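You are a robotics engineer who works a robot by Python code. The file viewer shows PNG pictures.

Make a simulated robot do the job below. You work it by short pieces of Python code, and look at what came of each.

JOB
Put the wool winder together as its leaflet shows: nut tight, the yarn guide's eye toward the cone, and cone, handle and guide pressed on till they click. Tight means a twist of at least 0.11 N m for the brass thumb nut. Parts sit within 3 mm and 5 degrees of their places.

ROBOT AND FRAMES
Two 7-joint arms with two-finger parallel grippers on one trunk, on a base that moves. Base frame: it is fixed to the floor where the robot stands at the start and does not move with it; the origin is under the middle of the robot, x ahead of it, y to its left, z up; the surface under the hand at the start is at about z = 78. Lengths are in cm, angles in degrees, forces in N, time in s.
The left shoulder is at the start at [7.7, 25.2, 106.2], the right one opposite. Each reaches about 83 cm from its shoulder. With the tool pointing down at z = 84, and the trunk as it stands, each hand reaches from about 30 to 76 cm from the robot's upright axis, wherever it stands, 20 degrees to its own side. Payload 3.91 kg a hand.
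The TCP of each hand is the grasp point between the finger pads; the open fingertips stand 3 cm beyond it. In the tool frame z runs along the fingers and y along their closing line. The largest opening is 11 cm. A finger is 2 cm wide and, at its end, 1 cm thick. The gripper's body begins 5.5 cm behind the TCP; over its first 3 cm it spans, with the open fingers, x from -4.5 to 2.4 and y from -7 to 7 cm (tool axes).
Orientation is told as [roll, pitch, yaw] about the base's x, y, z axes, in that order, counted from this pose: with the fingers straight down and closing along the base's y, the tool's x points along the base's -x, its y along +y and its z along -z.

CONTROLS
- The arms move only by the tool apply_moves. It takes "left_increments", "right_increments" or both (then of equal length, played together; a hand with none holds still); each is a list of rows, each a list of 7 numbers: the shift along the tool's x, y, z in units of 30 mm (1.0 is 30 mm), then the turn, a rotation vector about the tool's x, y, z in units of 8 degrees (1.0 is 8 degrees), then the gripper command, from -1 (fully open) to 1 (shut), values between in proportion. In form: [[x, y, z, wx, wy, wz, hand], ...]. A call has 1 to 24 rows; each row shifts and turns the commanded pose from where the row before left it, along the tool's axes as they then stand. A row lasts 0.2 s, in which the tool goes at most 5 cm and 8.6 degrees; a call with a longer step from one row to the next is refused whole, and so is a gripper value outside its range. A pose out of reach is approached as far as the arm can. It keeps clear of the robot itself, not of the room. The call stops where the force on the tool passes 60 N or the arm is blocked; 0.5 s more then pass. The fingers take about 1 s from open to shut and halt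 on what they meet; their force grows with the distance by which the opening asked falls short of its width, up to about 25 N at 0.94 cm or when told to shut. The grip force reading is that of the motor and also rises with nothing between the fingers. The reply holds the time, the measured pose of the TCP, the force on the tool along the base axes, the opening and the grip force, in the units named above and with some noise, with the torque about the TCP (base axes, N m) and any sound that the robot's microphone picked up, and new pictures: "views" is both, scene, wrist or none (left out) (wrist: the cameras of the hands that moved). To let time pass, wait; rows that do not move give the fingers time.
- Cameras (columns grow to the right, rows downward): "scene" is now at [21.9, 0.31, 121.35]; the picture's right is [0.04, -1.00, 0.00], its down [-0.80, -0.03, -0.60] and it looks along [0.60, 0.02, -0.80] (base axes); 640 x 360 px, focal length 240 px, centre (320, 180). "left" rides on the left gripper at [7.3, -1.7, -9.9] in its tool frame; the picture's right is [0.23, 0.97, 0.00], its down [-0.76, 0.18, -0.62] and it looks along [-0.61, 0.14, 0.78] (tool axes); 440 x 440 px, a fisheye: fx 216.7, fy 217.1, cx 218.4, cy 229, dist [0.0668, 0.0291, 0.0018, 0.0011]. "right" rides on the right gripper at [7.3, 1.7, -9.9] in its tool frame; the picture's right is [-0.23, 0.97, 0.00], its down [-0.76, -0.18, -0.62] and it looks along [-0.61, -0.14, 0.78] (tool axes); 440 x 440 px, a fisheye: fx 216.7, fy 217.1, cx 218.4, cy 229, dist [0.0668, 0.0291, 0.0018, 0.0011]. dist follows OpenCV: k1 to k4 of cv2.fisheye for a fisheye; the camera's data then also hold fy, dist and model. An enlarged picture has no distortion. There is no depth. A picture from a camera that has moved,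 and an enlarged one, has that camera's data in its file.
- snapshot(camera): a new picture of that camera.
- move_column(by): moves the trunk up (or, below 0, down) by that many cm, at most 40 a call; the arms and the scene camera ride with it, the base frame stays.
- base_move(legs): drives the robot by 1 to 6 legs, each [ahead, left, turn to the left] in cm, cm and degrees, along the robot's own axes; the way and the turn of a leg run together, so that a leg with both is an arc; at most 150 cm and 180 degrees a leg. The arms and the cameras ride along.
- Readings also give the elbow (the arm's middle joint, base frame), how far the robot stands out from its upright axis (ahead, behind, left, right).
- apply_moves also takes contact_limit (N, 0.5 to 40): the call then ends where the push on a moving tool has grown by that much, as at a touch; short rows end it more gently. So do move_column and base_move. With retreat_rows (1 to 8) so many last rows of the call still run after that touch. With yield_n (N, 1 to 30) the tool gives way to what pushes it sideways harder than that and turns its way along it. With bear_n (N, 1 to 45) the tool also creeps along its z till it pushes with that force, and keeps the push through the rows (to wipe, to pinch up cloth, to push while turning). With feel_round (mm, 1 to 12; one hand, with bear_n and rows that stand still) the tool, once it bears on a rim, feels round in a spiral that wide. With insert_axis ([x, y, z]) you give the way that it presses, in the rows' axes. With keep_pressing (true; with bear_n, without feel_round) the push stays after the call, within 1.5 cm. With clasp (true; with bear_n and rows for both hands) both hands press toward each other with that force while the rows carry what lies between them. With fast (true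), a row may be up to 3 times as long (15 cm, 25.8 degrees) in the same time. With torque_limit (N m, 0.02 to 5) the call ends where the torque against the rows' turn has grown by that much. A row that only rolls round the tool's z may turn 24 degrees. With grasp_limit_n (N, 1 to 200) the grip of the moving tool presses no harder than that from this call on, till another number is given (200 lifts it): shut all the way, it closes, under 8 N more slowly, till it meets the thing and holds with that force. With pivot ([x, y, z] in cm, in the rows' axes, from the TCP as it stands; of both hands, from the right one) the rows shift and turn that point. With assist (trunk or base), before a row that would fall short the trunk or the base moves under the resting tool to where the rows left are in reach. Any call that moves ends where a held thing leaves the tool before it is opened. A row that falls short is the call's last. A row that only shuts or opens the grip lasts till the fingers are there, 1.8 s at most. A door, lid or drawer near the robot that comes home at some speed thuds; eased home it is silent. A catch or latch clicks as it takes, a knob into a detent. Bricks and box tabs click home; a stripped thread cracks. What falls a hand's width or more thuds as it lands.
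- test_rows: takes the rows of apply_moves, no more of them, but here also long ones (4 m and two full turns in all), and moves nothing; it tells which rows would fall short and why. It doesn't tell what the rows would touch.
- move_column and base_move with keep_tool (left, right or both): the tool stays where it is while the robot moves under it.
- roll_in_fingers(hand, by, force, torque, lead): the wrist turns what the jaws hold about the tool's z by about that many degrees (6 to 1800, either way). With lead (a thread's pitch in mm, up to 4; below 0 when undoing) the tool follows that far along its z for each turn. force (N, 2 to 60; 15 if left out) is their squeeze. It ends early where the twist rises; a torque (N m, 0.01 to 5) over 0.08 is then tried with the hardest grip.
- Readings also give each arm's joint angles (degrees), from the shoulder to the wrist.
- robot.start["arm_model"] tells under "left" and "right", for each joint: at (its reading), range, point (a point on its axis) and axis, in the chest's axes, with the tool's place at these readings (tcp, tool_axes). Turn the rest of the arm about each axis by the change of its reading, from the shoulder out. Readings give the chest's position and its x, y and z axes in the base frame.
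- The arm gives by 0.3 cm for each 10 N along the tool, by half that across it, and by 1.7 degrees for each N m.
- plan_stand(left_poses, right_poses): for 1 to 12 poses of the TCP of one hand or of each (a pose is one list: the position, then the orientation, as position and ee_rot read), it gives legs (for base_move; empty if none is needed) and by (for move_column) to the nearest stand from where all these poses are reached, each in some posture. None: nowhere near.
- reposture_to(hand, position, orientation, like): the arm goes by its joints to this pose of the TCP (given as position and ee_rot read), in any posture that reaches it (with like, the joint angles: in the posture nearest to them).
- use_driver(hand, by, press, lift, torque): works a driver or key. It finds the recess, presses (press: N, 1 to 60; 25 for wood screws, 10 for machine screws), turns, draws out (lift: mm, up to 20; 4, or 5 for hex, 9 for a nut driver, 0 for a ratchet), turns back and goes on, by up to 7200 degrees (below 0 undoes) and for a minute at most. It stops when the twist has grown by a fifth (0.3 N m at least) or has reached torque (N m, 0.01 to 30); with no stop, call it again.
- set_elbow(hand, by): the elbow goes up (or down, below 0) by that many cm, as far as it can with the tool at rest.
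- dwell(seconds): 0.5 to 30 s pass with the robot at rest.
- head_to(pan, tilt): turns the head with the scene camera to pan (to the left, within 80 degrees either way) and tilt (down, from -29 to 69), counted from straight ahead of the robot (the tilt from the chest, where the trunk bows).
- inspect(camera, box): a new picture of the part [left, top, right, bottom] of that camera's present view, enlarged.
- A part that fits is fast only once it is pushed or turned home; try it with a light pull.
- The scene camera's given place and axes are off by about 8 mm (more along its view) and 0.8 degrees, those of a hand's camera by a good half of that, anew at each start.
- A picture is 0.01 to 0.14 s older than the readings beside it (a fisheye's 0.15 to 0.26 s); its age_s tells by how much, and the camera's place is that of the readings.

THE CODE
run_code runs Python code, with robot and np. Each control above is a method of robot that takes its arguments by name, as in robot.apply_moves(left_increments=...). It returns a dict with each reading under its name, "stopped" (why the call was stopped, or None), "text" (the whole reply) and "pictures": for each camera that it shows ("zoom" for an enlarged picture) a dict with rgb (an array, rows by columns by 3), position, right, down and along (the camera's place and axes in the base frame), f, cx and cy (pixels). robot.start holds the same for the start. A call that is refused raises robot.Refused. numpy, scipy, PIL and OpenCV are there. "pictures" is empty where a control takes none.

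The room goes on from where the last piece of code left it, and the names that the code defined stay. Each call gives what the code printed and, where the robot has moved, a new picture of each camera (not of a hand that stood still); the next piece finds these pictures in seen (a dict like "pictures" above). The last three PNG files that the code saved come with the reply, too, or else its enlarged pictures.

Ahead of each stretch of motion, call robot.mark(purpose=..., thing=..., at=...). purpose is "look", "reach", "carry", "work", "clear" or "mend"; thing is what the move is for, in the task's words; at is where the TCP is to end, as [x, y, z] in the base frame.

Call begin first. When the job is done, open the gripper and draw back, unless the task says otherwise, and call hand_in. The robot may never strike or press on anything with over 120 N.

Request:
begin()

```text
The code runs in /workdir/runs/start0.
clock: 0.0
left_position: [42.77, 6.3, 109.21]
left_ee_rot: [0.0, -0.1, 0.0]
left_wrist_force: [-0.2, 0.6, 0.1]
left_ft_torque: [-0.01, 0.02, 0.03]
left_width: 10.99
left_grip_force: 0.0
left_joint angles: [134.6, 19.2, -65.4, 100.6, 108.4, -115.2, 88.1]
left_elbow: [38.97, 33.7, 114.43]
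right_position: [44.91, -29.92, 105.31]
right_ee_rot: [0.0, 0.0, -0.1]
right_wrist_force: [-0.6, 0.3, -0.5]
right_ft_torque: [0.01, -0.02, 0.0]
right_width: 10.99
right_grip_force: 0.0
right_joint angles: [6.3, 132.8, 38.9, 110.0, 127.3, -81.9, 41.2]
right_elbow: [20.33, -48.34, 126.59]
trunk travel left (down, up): [-32.5, 18.9]
robot x, y, heading: [-0.33, -0.37, 0.1]
stands out: [50.2, 31.1, 40.5, 56.4]
chest position: [5.87, 0.01, 107.23]
chest axes: [[0.8457, 0.0, -0.5337], [0.0, 1.0, 0.0], [0.5337, 0.0, 0.8457]]
head pan, tilt: [2.2, 53.1]
at 0 s; pictures: scene, right, left
```

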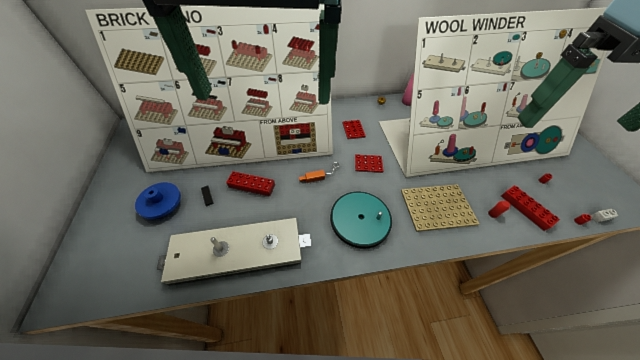

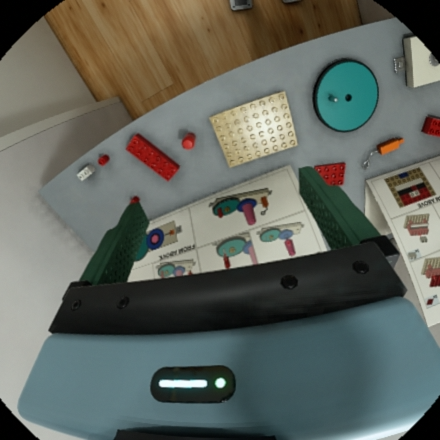

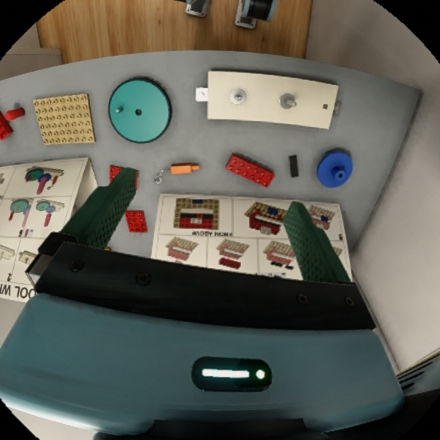

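```python
from PIL import Image
import cv2
print(robot.start.keys())
print(robot.start['arm_model'])
def zoom(cam, box, name=None):
    r = robot.inspect(camera=cam, box=box)
    p = r['pictures']['zoom']
    if name: Image.fromarray(p['rgb']).save(name)
    return p
p=zoom('scene',[400,0,620,180],'a.png'); print(p['rgb'].shape, {k:v for k,v in p.items() if k!='rgb'})
p=zoom('scene',[410,25,530,95],'b.png')
p=zoom('scene',[405,90,525,170],'c.png')
```

```text
dict_keys(['stopped', 'text', 'clock', 'left_position', 'left_ee_rot', 'left_wrist_force', 'left_ft_torque', 'left_width', 'left_grip_force', 'left_joint angles', 'left_elbow', 'right_position', 'right_ee_rot', 'right_wrist_force', 'right_ft_torque', 'right_width', 'right_grip_force', 'right_joint angles', 'right_elbow', 'trunk travel left (down, up)', 'robot x, y, heading', 'stands out', 'chest position', 'chest axes', 'head pan, tilt', 'pictures', 'arm_model'])
{'left': {'at': [134.58, 19.18, -65.4, 100.62, 108.37, -115.17, 88.11], 'range': [[-66.0, 170.0], [-23.0, 147.0], [-147.0, 147.0], [2.0, 144.0], [-164.0, 164.0], [-115.0, 115.0], [-172.0, 172.0]], 'point': [[2.0, 18.2, 0.0], [2.0, 25.2, 0.0], [8.72, 28.48, 6.62], [24.15, 33.56, 23.58], [24.1, 25.16, 29.51], [19.88, 6.26, 37.35], [22.81, 6.26, 32.7]], 'axis': [[0.0, -1.0, 0.0], [-0.702, 0.0, 0.7122], [-0.6727, -0.3285, -0.663], [0.7356, -0.3932, -0.5516], [0.2021, 0.9046, -0.3753], [-0.8454, -0.0323, -0.5332], [-0.5334, 0.0, 0.8458]], 'slides': [False, False, False, False, False, False, False], 'tcp': [30.01, 6.26, 21.28], 'tool_axes': [[-0.8458, 0.0007, -0.5334], [0.0006, 1.0, 0.0004], [0.5334, 0.0, -0.8458]]}, 'right': {'at': [6.3, 132.84, 38.94, 109.98, 127.26, -81.95, 41.19], 'range': [[-66.0, 170.0], [-23.0, 147.0], [-147.0, 147.0], [2.0, 144.0], [-164.0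, 164.0], [-115.0, 115.0], [-172.0, 172.0]], 'point': [[2.0, -18.2, 0.0], [2.0, -25.2, 0.0], [1.26, -32.52, 6.75], [1.68, -48.32, 24.12], [9.14, -43.54, 29.34], [23.86, -29.92, 35.18], [26.8, -29.91, 30.53]], 'axis': [[0.0, -1.0, 0.0], [-0.994, 0.0, -0.1097], [-0.0746, -0.7332, 0.6759], [-0.6873, 0.5289, 0.4979], [0.7046, 0.6521, 0.2798], [0.5568, -0.7525, 0.3518], [0.5343, 0.0001, -0.8453]], 'slides': [False, False, False, False, False, False, False], 'tcp': [34.01, -29.91, 19.12], 'tool_axes': [[-0.8453, -0.0001, -0.5343], [-0.0002, 1.0, 0.0], [0.5343, 0.0001, -0.8453]]}}
(360, 640, 3) {'position': array([ 21.9 ,   0.31, 121.35]), 'right': array([ 0.0389, -0.9992,  0.    ]), 'down': array([-0.7987, -0.0311, -0.601 ]), 'along': array([ 0.6005,  0.0234, -0.7993]), 'f': 479.5, 'cx': 0.0, 'cy': 360.0, 'age_s': 0.027}
at 0 s; pictures: a.png, b.png, c.png
```

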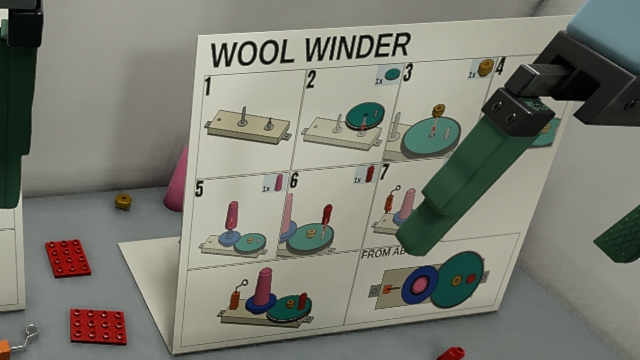

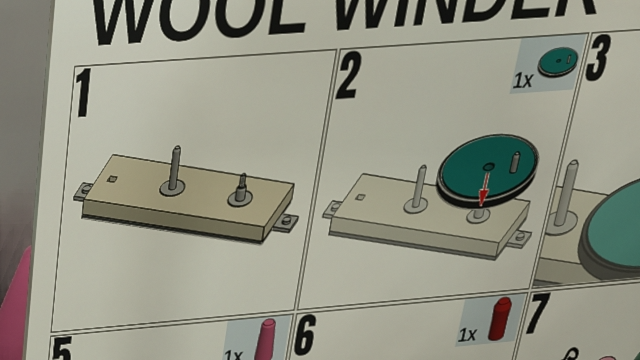

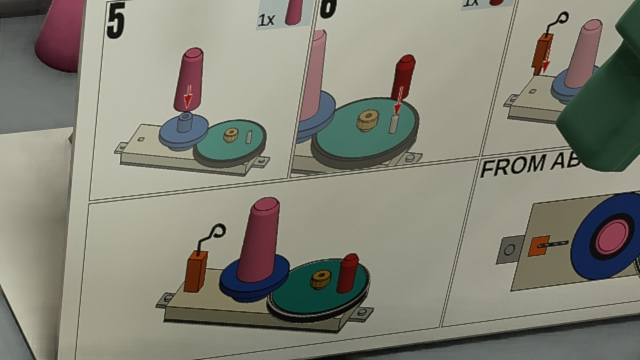

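```python
p=zoom('scene',[500,20,610,82],'a.png')
p=zoom('scene',[490,100,600,162],'b.png')
p=zoom('right',[130,180,330,290],'c.png')
```

```text
at 0 s; pictures: a.png, b.png, c.png
```

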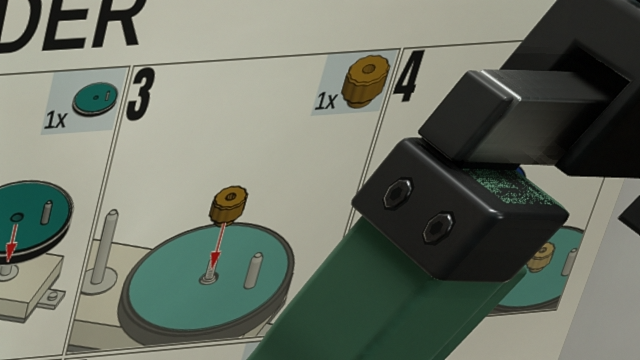

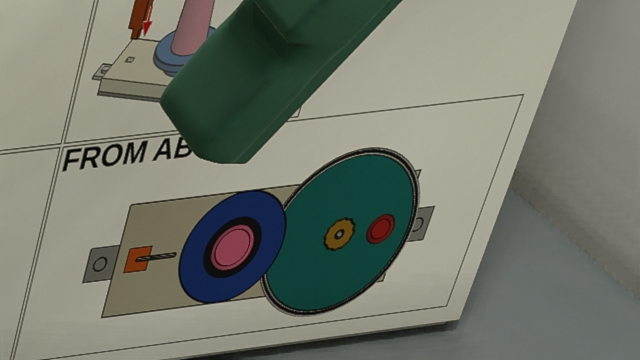

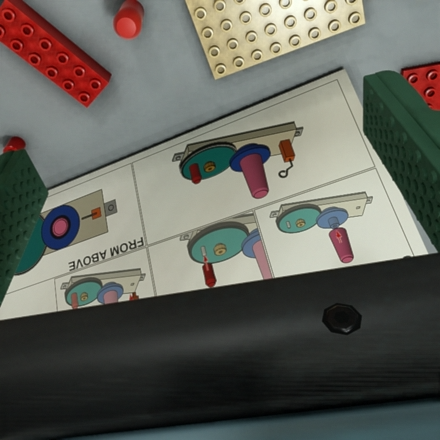

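```python
p=zoom('scene',[130,165,330,290],'a.png')
p=zoom('scene',[280,140,450,250],'b.png')
p=zoom('scene',[470,160,630,250],'c.png')
```

```text
at 0 s; pictures: a.png, b.png, c.png
```

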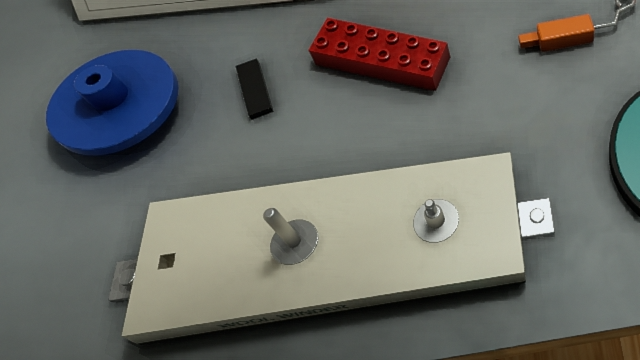

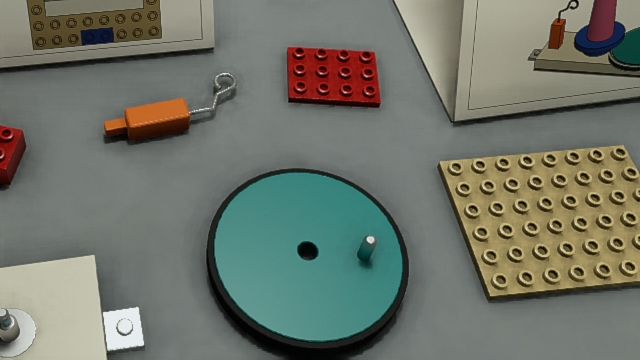

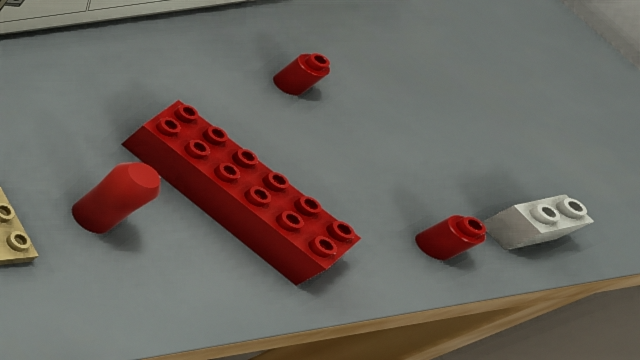

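```python
from scipy.spatial.transform import Rotation as Rot
np.set_printoptions(precision=2, suppress=True, linewidth=150)
S0=robot.start['pictures']
for k,v in S0.items(): print(k,{a:b for a,b in v.items() if a!='rgb'})
def ray(p,u,v):
    if p.get('dist') is not None and 'fish' in str(p.get('model','')):
        K=np.array([[p['f'],0,p['cx']],[0,p.get('fy',p['f']),p['cy']],[0,0,1.]])
        xy=cv2.fisheye.undistortPoints(np.array([[[u,v]]],float),K,np.array(p['dist'],float))[0,0]
    else:
        xy=[(u-p['cx'])/p['f'],(v-p['cy'])/p.get('fy',p['f'])]
    d=np.array(p['along'])+xy[0]*np.array(p['right'])+xy[1]*np.array(p['down'])
    return np.array(p['position'],float), d/np.linalg.norm(d)
def hit(p,u,v,z=78):
    o,d=ray(p,u,v); return o+d*(z-o[2])/d[2]
def proj(p,X):
    X=np.atleast_2d(np.array(X,float))-np.array(p['position'])
    c=np.stack([X@np.array(p['right']),X@np.array(p['down']),X@np.array(p['along'])],1)
    if p.get('dist') is not None and 'fish' in str(p.get('model','')):
        r=np.hypot(c[:,0],c[:,1]); th=np.arctan2(r,c[:,2]); k=p['dist']
        td=th*(1+k[0]*th**2+k[1]*th**4+k[2]*th**6+k[3]*th**8)
        return np.stack([p['f']*td*c[:,0]/r+p['cx'],p.get('fy',p['f'])*td*c[:,1]/r+p['cy']],1)
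    return np.stack([p['f']*c[:,0]/c[:,2]+p['cx'],p.get('fy',p['f'])*c[:,1]/c[:,2]+p['cy']],1)
def tri(*obs):
    A=np.zeros((3,3));b=np.zeros(3);L=[]
    for p,u,v in obs:
        o,d=ray(p,u,v);M=np.eye(3)-np.outer(d,d);A+=M;b+=M@o;L.append((o,M))
    X=np.linalg.solve(A,b)
    return X,[round(float(np.linalg.norm(M@(X-o))),3) for o,M in L]
s=S0['scene']
for n,(u,v,z) in dict(post1=(220,248,80.4),post2=(270,242,80.4),sq=(177,256,80.4),teal=(361,216,79.5),blue=(157,202,80),guide=(315,176,78.6),nut=(381,101,78.8),cone=(410,100,78),handle=(494,212,78),
   lf_l=(407,175,78),lf_r=(568,156,78),lf_b=(379,121,78),bl_r=(333,155,78),bl_l=(133,177,78),tab1=(22,332,78),tab2=(640,229,78),tabb=(123,118,78),tabb2=(400,94,78)).items():
    print(n,hit(s,u,v,z))
p=zoom('scene',[340,70,440,140],'a.png')
p=zoom('left',[190,50,370,200],'b.png')
p=zoom('left',[70,60,240,260],'c.png')
```

```text
scene {'position': array([ 21.9 ,   0.31, 121.35]), 'right': array([ 0.04, -1.  ,  0.  ]), 'down': array([-0.8 , -0.03, -0.6 ]), 'along': array([ 0.6 ,  0.02, -0.8 ]), 'f': 239.8, 'cx': 320.0, 'cy': 180.0, 'age_s': 0.027}
right {'position': array([ 37.86, -28.32, 115.31]), 'right': array([ 0.23,  0.97, -0.  ]), 'down': array([ 0.76, -0.18,  0.62]), 'along': array([ 0.61, -0.14, -0.78]), 'f': 216.7, 'cx': 218.4, 'cy': 229.0, 'fy': 217.1, 'dist': array([0.07, 0.03, 0.  , 0.  ]), 'model': 'fisheye', 'age_s': 0.23}
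left {'position': array([ 35.41,   4.6 , 119.15]), 'right': array([-0.23,  0.97, -0.  ]), 'down': array([0.76, 0.18, 0.62]), 'along': array([ 0.61,  0.14, -0.78]), 'f': 216.7, 'cx': 218.4, 'cy': 229.0, 'fy': 217.1, 'dist': array([0.07, 0.03, 0.  , 0.  ]), 'model': 'fisheye', 'age_s': 0.244}
post1 [37.01 18.52 80.4 ]
post2 [38.45  9.91 80.4 ]
sq [35.31 25.52 80.4 ]
teal [44.82 -6.85 79.5 ]
blue [46.14 34.17 80.  ]
guide [55.1   2.73 78.6 ]
nut [ 83.71 -15.3   78.8 ]
cone [ 85.72 -24.39  78.  ]
handle [ 47.64 -34.48  78.  ]
lf_l [ 56.68 -18.34  78.  ]
lf_r [ 64.17 -58.74  78.  ]
lf_b [ 75.57 -13.98  78.  ]
bl_r [62.26 -1.31 78.  ]
bl_l [53.66 44.27 78.  ]
tab1 [23.59 46.05 78.  ]
tab2 [ 44.9  -61.57  78.  ]
tabb [74.08 57.69 78.  ]
tabb2 [ 88.73 -21.88  78.  ]
at 0 s; pictures: a.png, b.png, c.png
```

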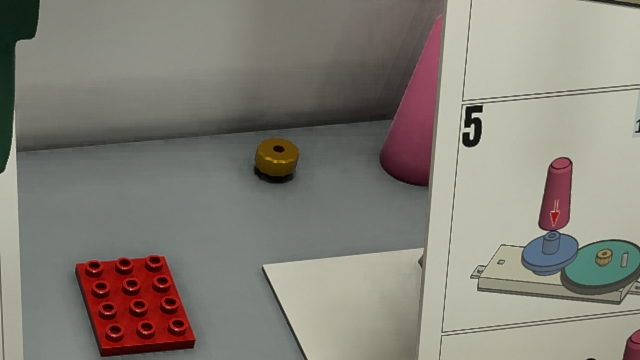

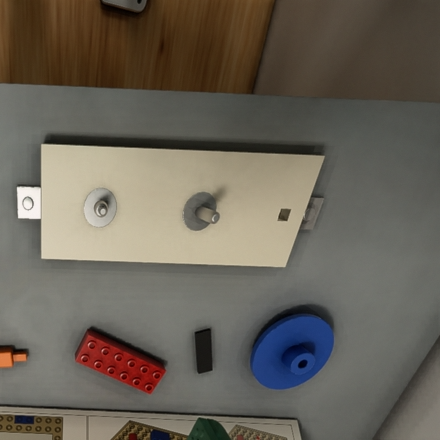

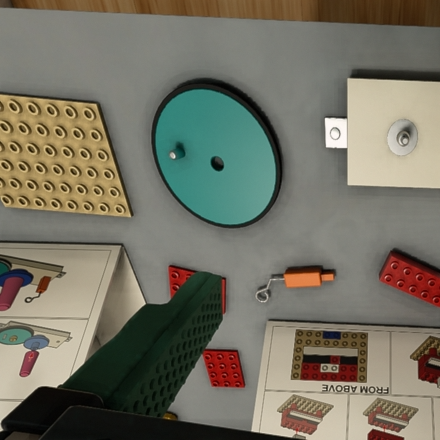

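```python
Z={}
def zm(name,cam,c,w,save=None):
    u,v=c
    if cam=='scene': box=[u-w/2,v-w*9/32,u+w/2,v+w*9/32]
    else: box=[u-w/2,v-w/2,u+w/2,v+w/2]
    p=zoom(cam,[int(round(b)) for b in box]); Z[name]=p
    return p
def show(ps,fn,scale=2,marks=None):
    ims=[]
    for i,p in enumerate(ps):
        im=cv2.resize(np.ascontiguousarray(p['rgb']),None,fx=scale,fy=scale,interpolation=cv2.INTER_CUBIC)
        if marks is not None:
            for M in marks:
                M=np.atleast_2d(M)
                for (u,v) in proj(p,M):
                    if np.isfinite(u) and abs(u)<5000 and abs(v)<5000:
                        cv2.circle(im,(int(round((u+.5)*scale-.5)),int(round((v+.5)*scale-.5))),1 if len(M)>6 else 3,(255,0,255) if len(M)>6 else (0,255,0),-1)
        ims.append(im)
    H=max(i.shape[0] for i in ims)
    ims=[np.pad(i,((0,H-i.shape[0]),(0,0),(0,0))) for i in ims]
    Image.fromarray(np.hstack(ims)).save(fn)
show([zm('s_base','scene',(235,248),160)],'a.png')
show([zm('l_base','left',(268,100),150)],'b.png')
show([zm('s_teal','scene',(361,218),120)],'c.png')
for k in Z: print(k,{a:b for a,b in Z[k].items() if a!='rgb'})
```

```text
s_base {'position': array([ 21.9 ,   0.31, 121.35]), 'right': array([ 0.04, -1.  ,  0.  ]), 'down': array([-0.8 , -0.03, -0.6 ]), 'along': array([ 0.6 ,  0.02, -0.8 ]), 'f': 959.1, 'cx': 660.0, 'cy': -92.0, 'age_s': 0.027}
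l_base {'position': array([ 35.41,   4.6 , 119.15]), 'right': array([-0.23,  0.97, -0.  ]), 'down': array([0.76, 0.18, 0.62]), 'along': array([ 0.61,  0.14, -0.78]), 'f': 407.2, 'cx': 84.3, 'cy': 543.1, 'age_s': 0.244}
s_teal {'position': array([ 21.9 ,   0.31, 121.35]), 'right': array([ 0.04, -1.  ,  0.  ]), 'down': array([-0.8 , -0.03, -0.6 ]), 'along': array([ 0.6 ,  0.02, -0.8 ]), 'f': 1269.3, 'cx': 102.9, 'cy': -21.2, 'age_s': 0.027}
at 0 s; pictures: a.png, b.png, c.png
```

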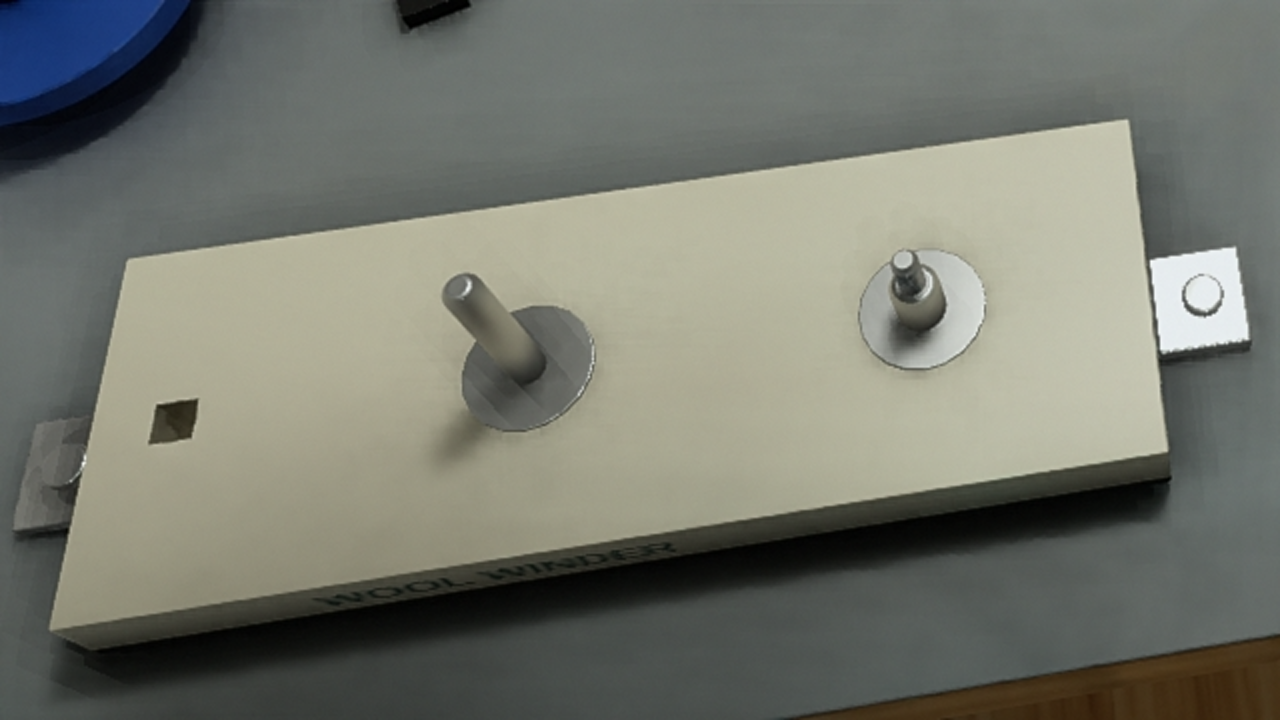

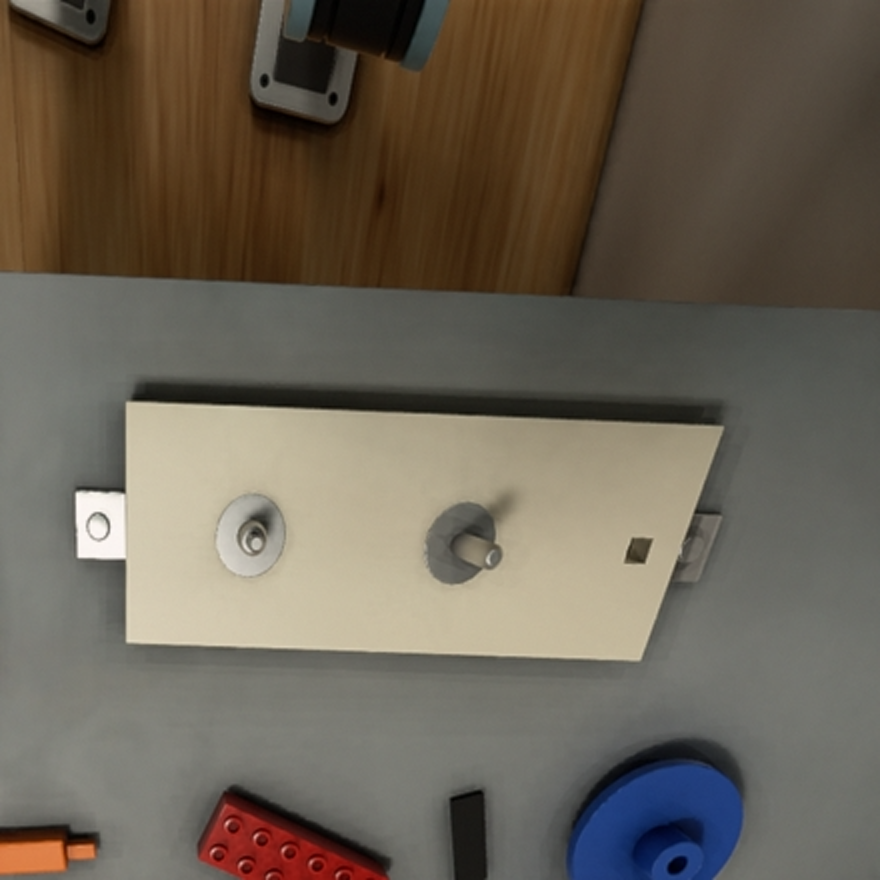

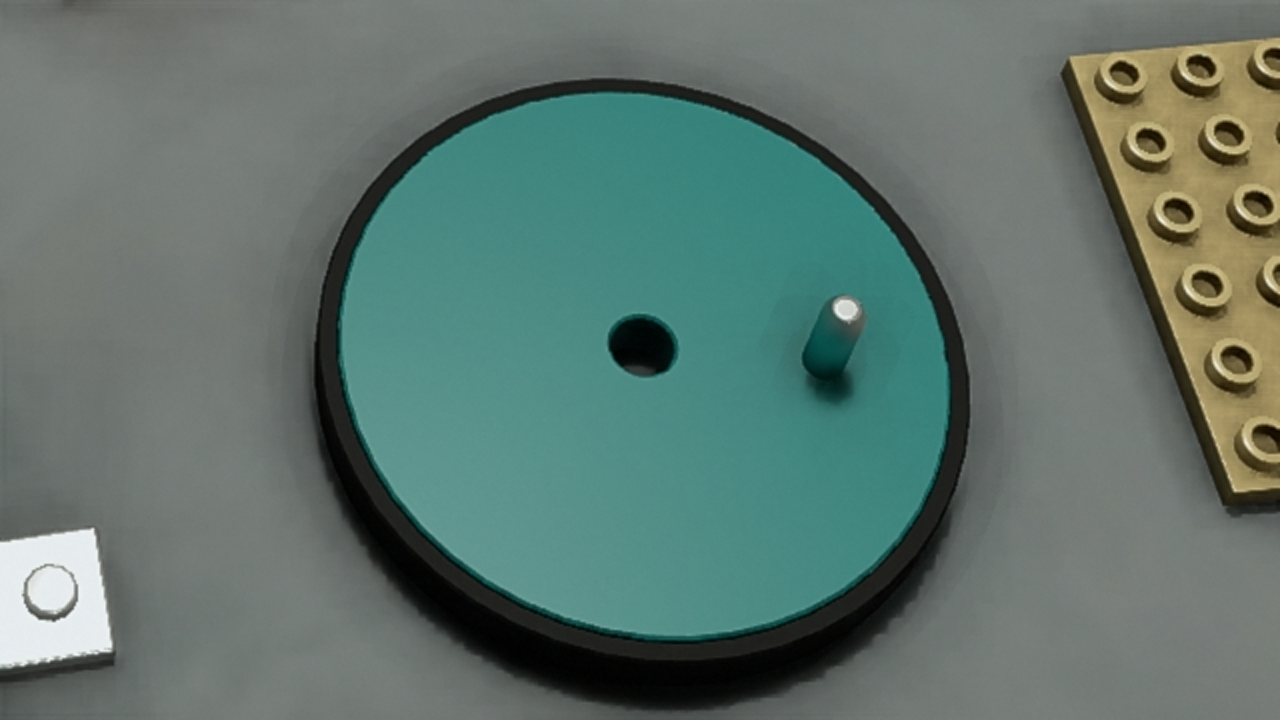

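```python
show([zm('l_teal','left',(140,110),80),zm('r_teal','right',(346,95),90)],'a.png')
show([zm('l_blue','left',(335,168),60),zm('l_guide','left',(177,172),60)],'b.png')
show([zm('s_blue','scene',(158,203),107)],'c.png')
def P(name,u,v,scale=2,off=0): return (Z[name],(u-off+.5)/scale-.5,(v+.5)/scale-.5)
pairs=dict(c1=((128,259),(640,660)),c2=((1129,120),(126,643)),c3=((1167,451),(126,402)),c4=((51,629),(724,426)),
 post1top=((459,288),(493,559)),post2top=((903,260),(256,543)),w1=((528,368),(460,543)),w2=((922,309),(251,535)),sq=((174,421),(638,550)),bolt=((1203,293),(98,526)))
for k,(a,b) in pairs.items():
    print(k,*tri(P('s_base',*a),P('l_base',*b)))
```

```text
c1 [37.62 24.83 83.97] [0.777, 0.777]
c2 [41.57  4.79 84.29] [0.456, 0.456]
c3 [34.66  3.4  83.66] [0.461, 0.461]
c4 [30.56 23.71 83.37] [0.711, 0.711]
post1top [35.82 16.23 87.56] [0.626, 0.626]
post2top [37.26  8.54 86.36] [0.514, 0.514]
w1 [35.71 16.11 83.93] [0.637, 0.637]
w2 [37.21  8.53 84.09] [0.517, 0.517]
sq [34.41 22.73 83.73] [0.735, 0.735]
bolt [38.31  3.02 82.84] [0.446, 0.446]
at 0 s; pictures: a.png, b.png, c.png
```

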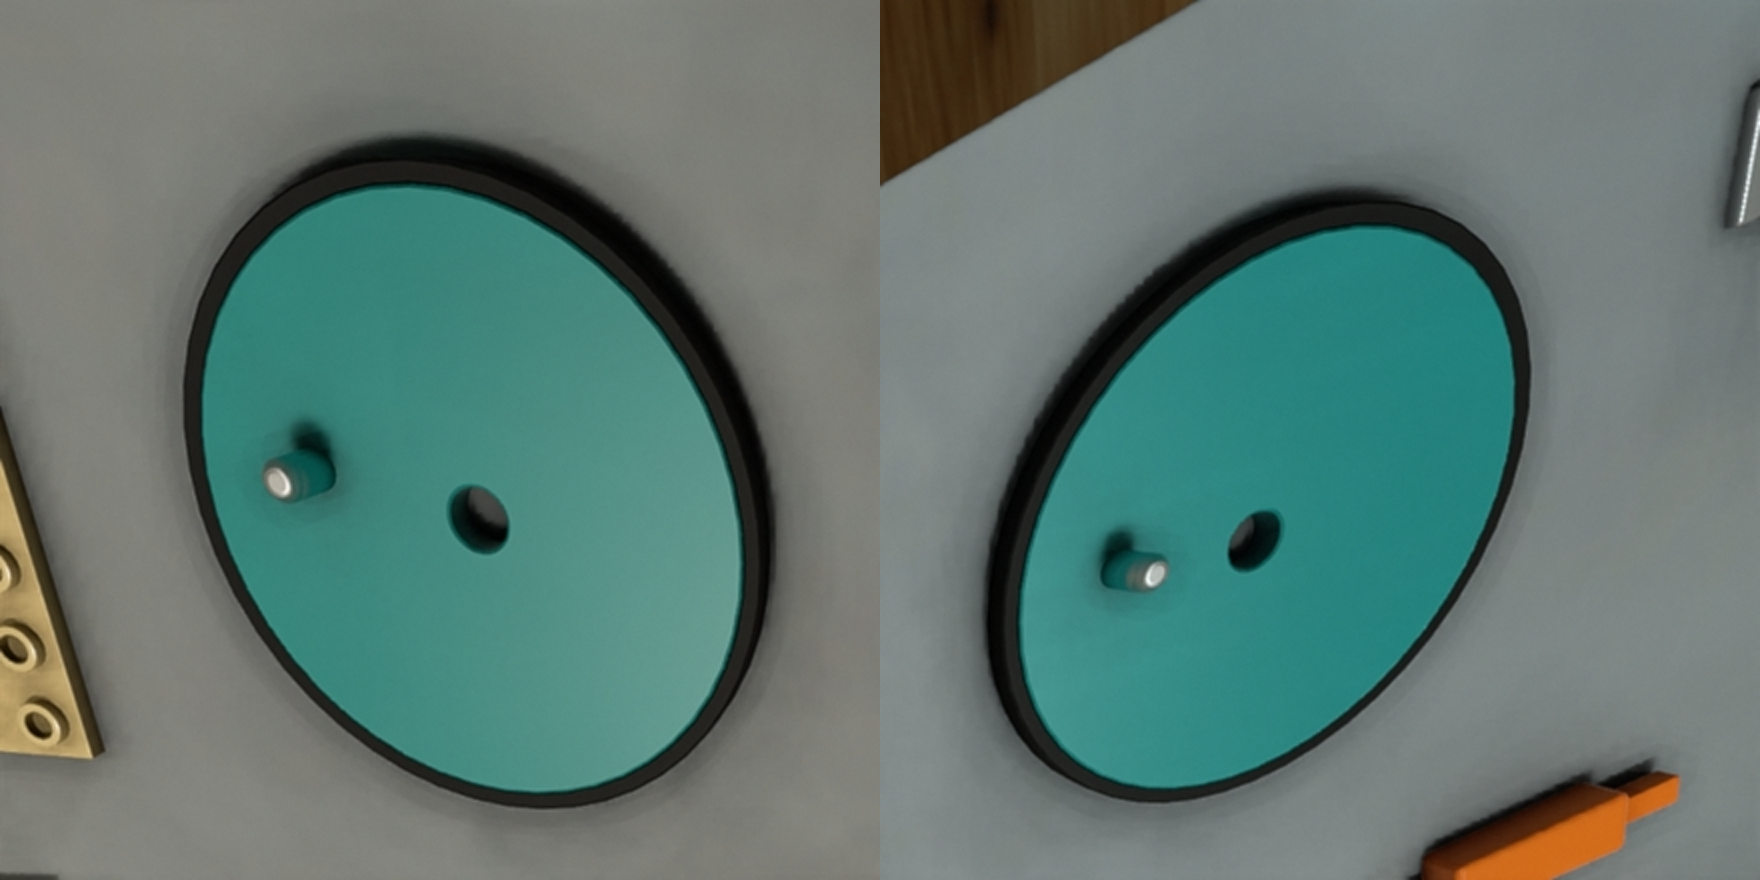

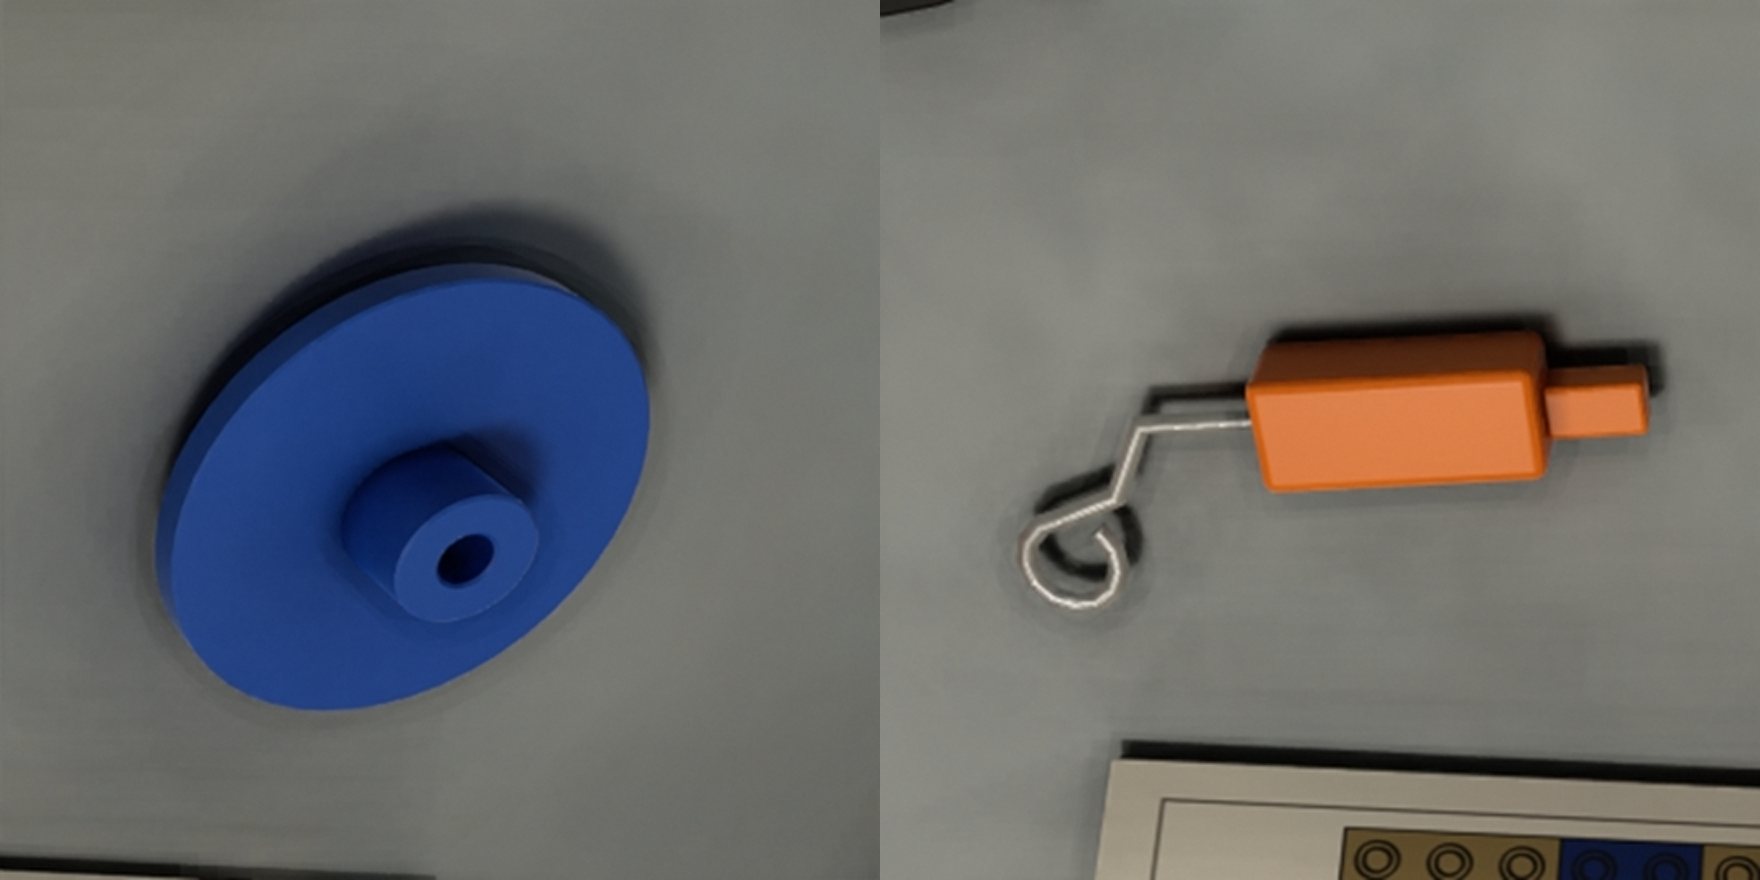

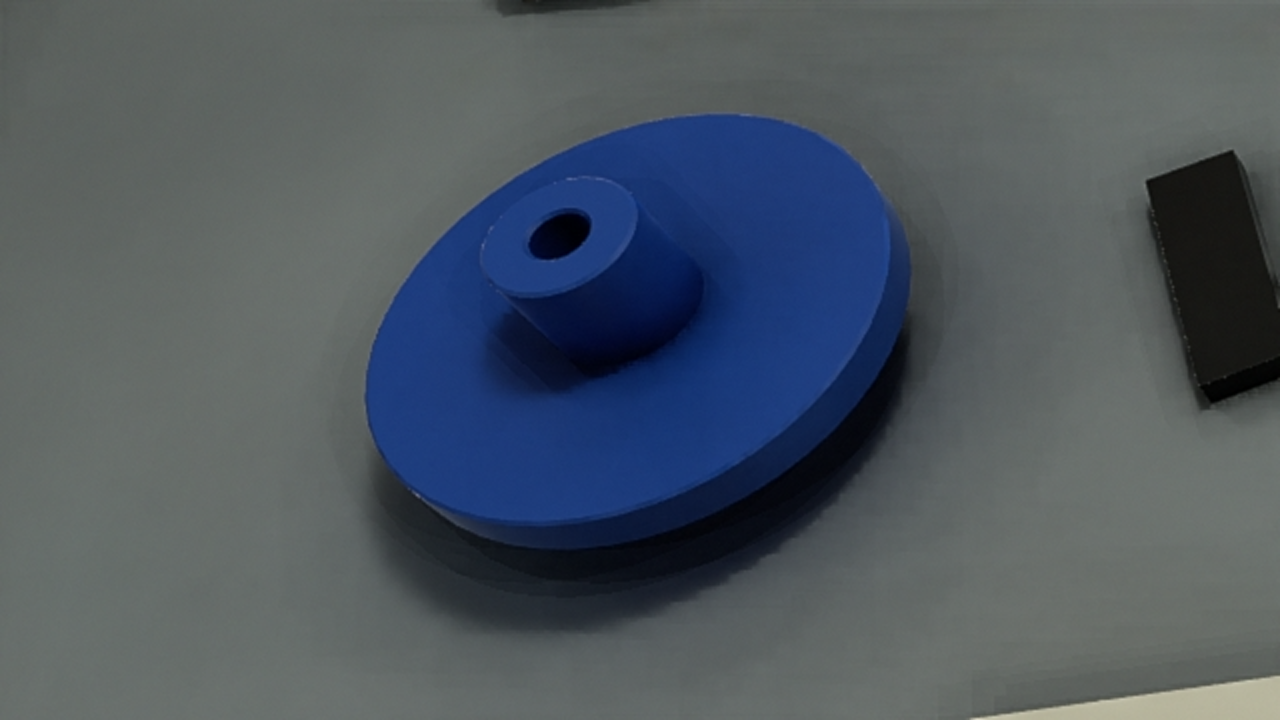

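```python
show([zm('s_tan','scene',(455,207),120)],'a.png')
show([zm('l_tan','left',(50,120),100),zm('r_tan','right',(240,130),140)],'b.png')
show([zm('s_guide','scene',(335,168),107)],'c.png')
```

```text
at 0 s; pictures: a.png, b.png, c.png
```

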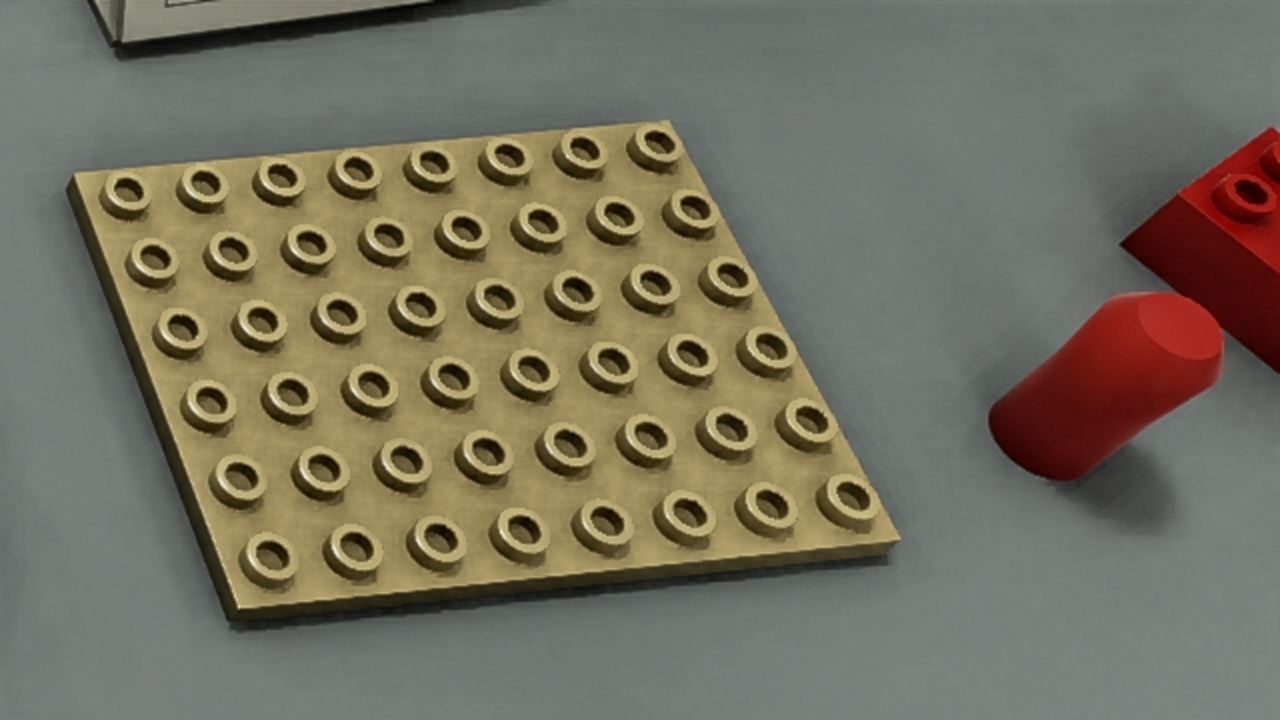

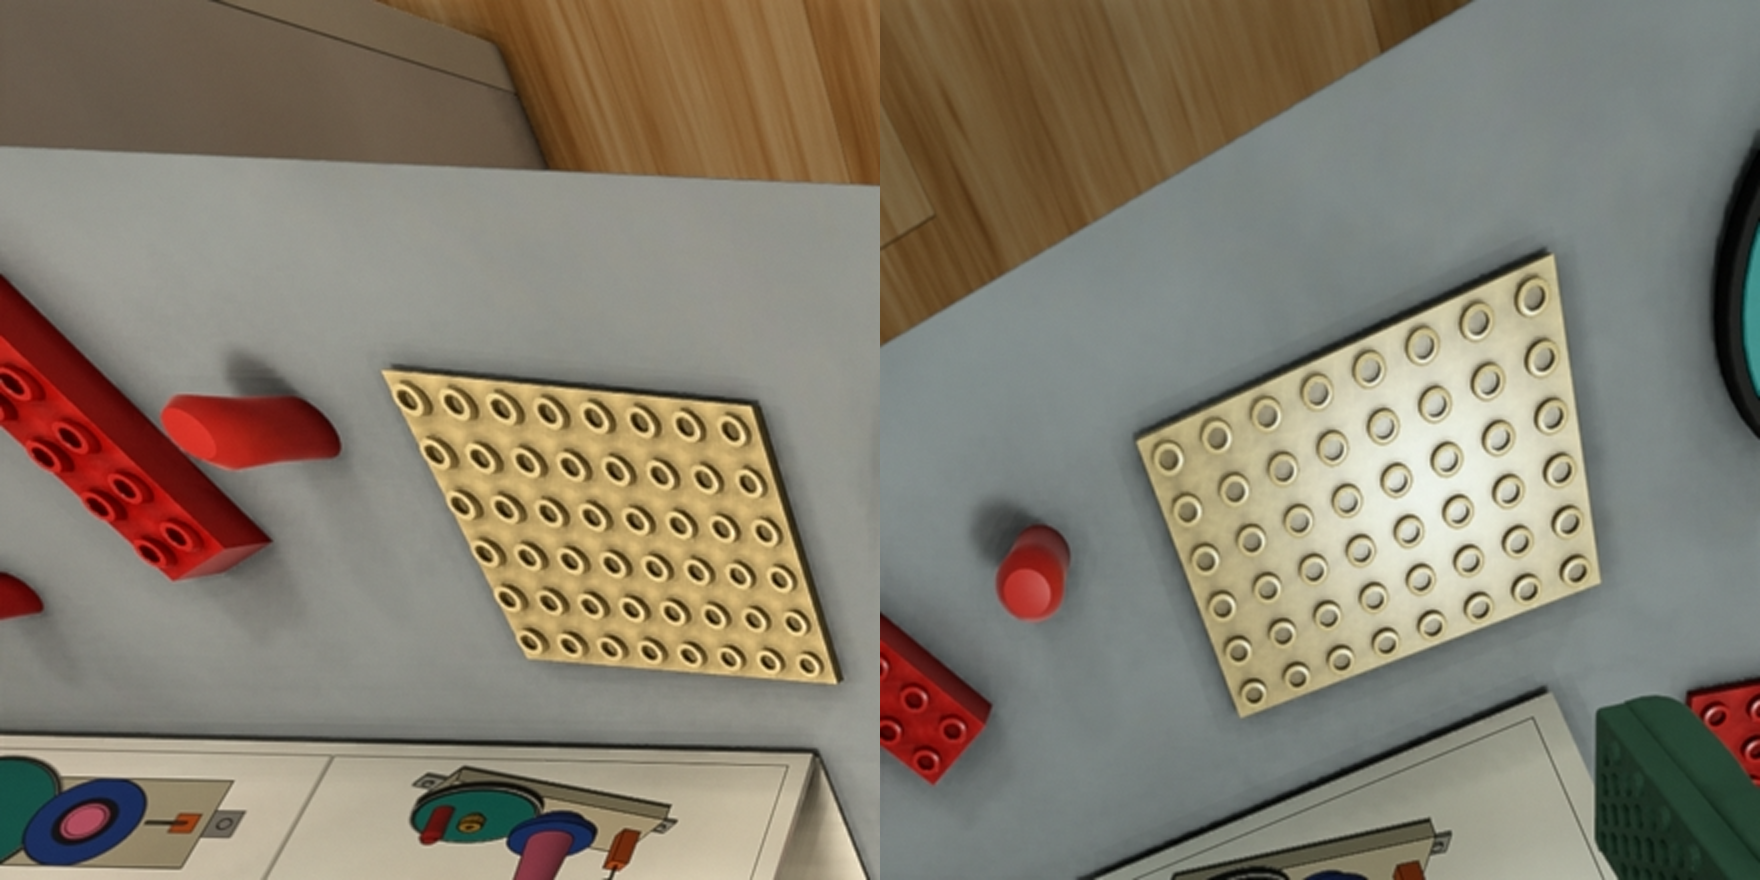

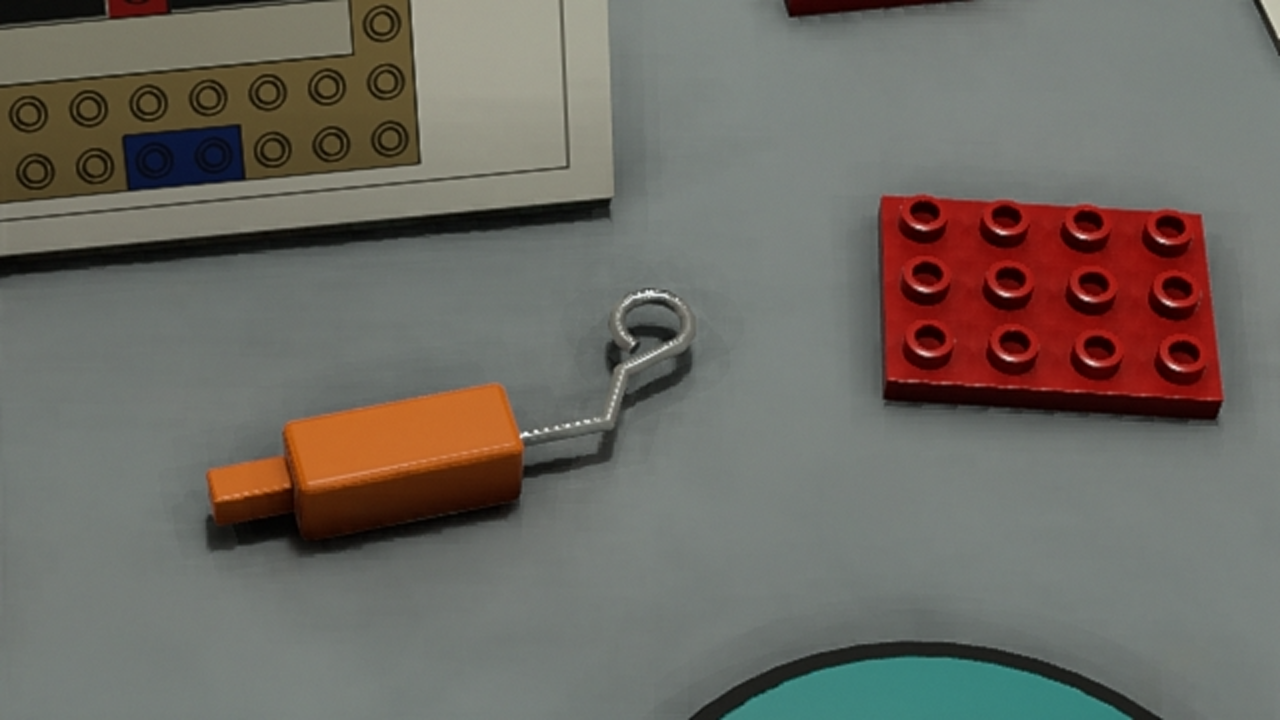

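```python
show([zm('s_red','scene',(555,203),140)],'a.png')
show([zm('r_red','right',(138,160),140),zm('r_guide','right',(365,160),100)],'b.png')
show([zm('r_base','right',(410,62),60),zm('l_red','left',(250,168),110)],'c.png')
```

```text
at 0 s; pictures: a.png, b.png, c.png
```

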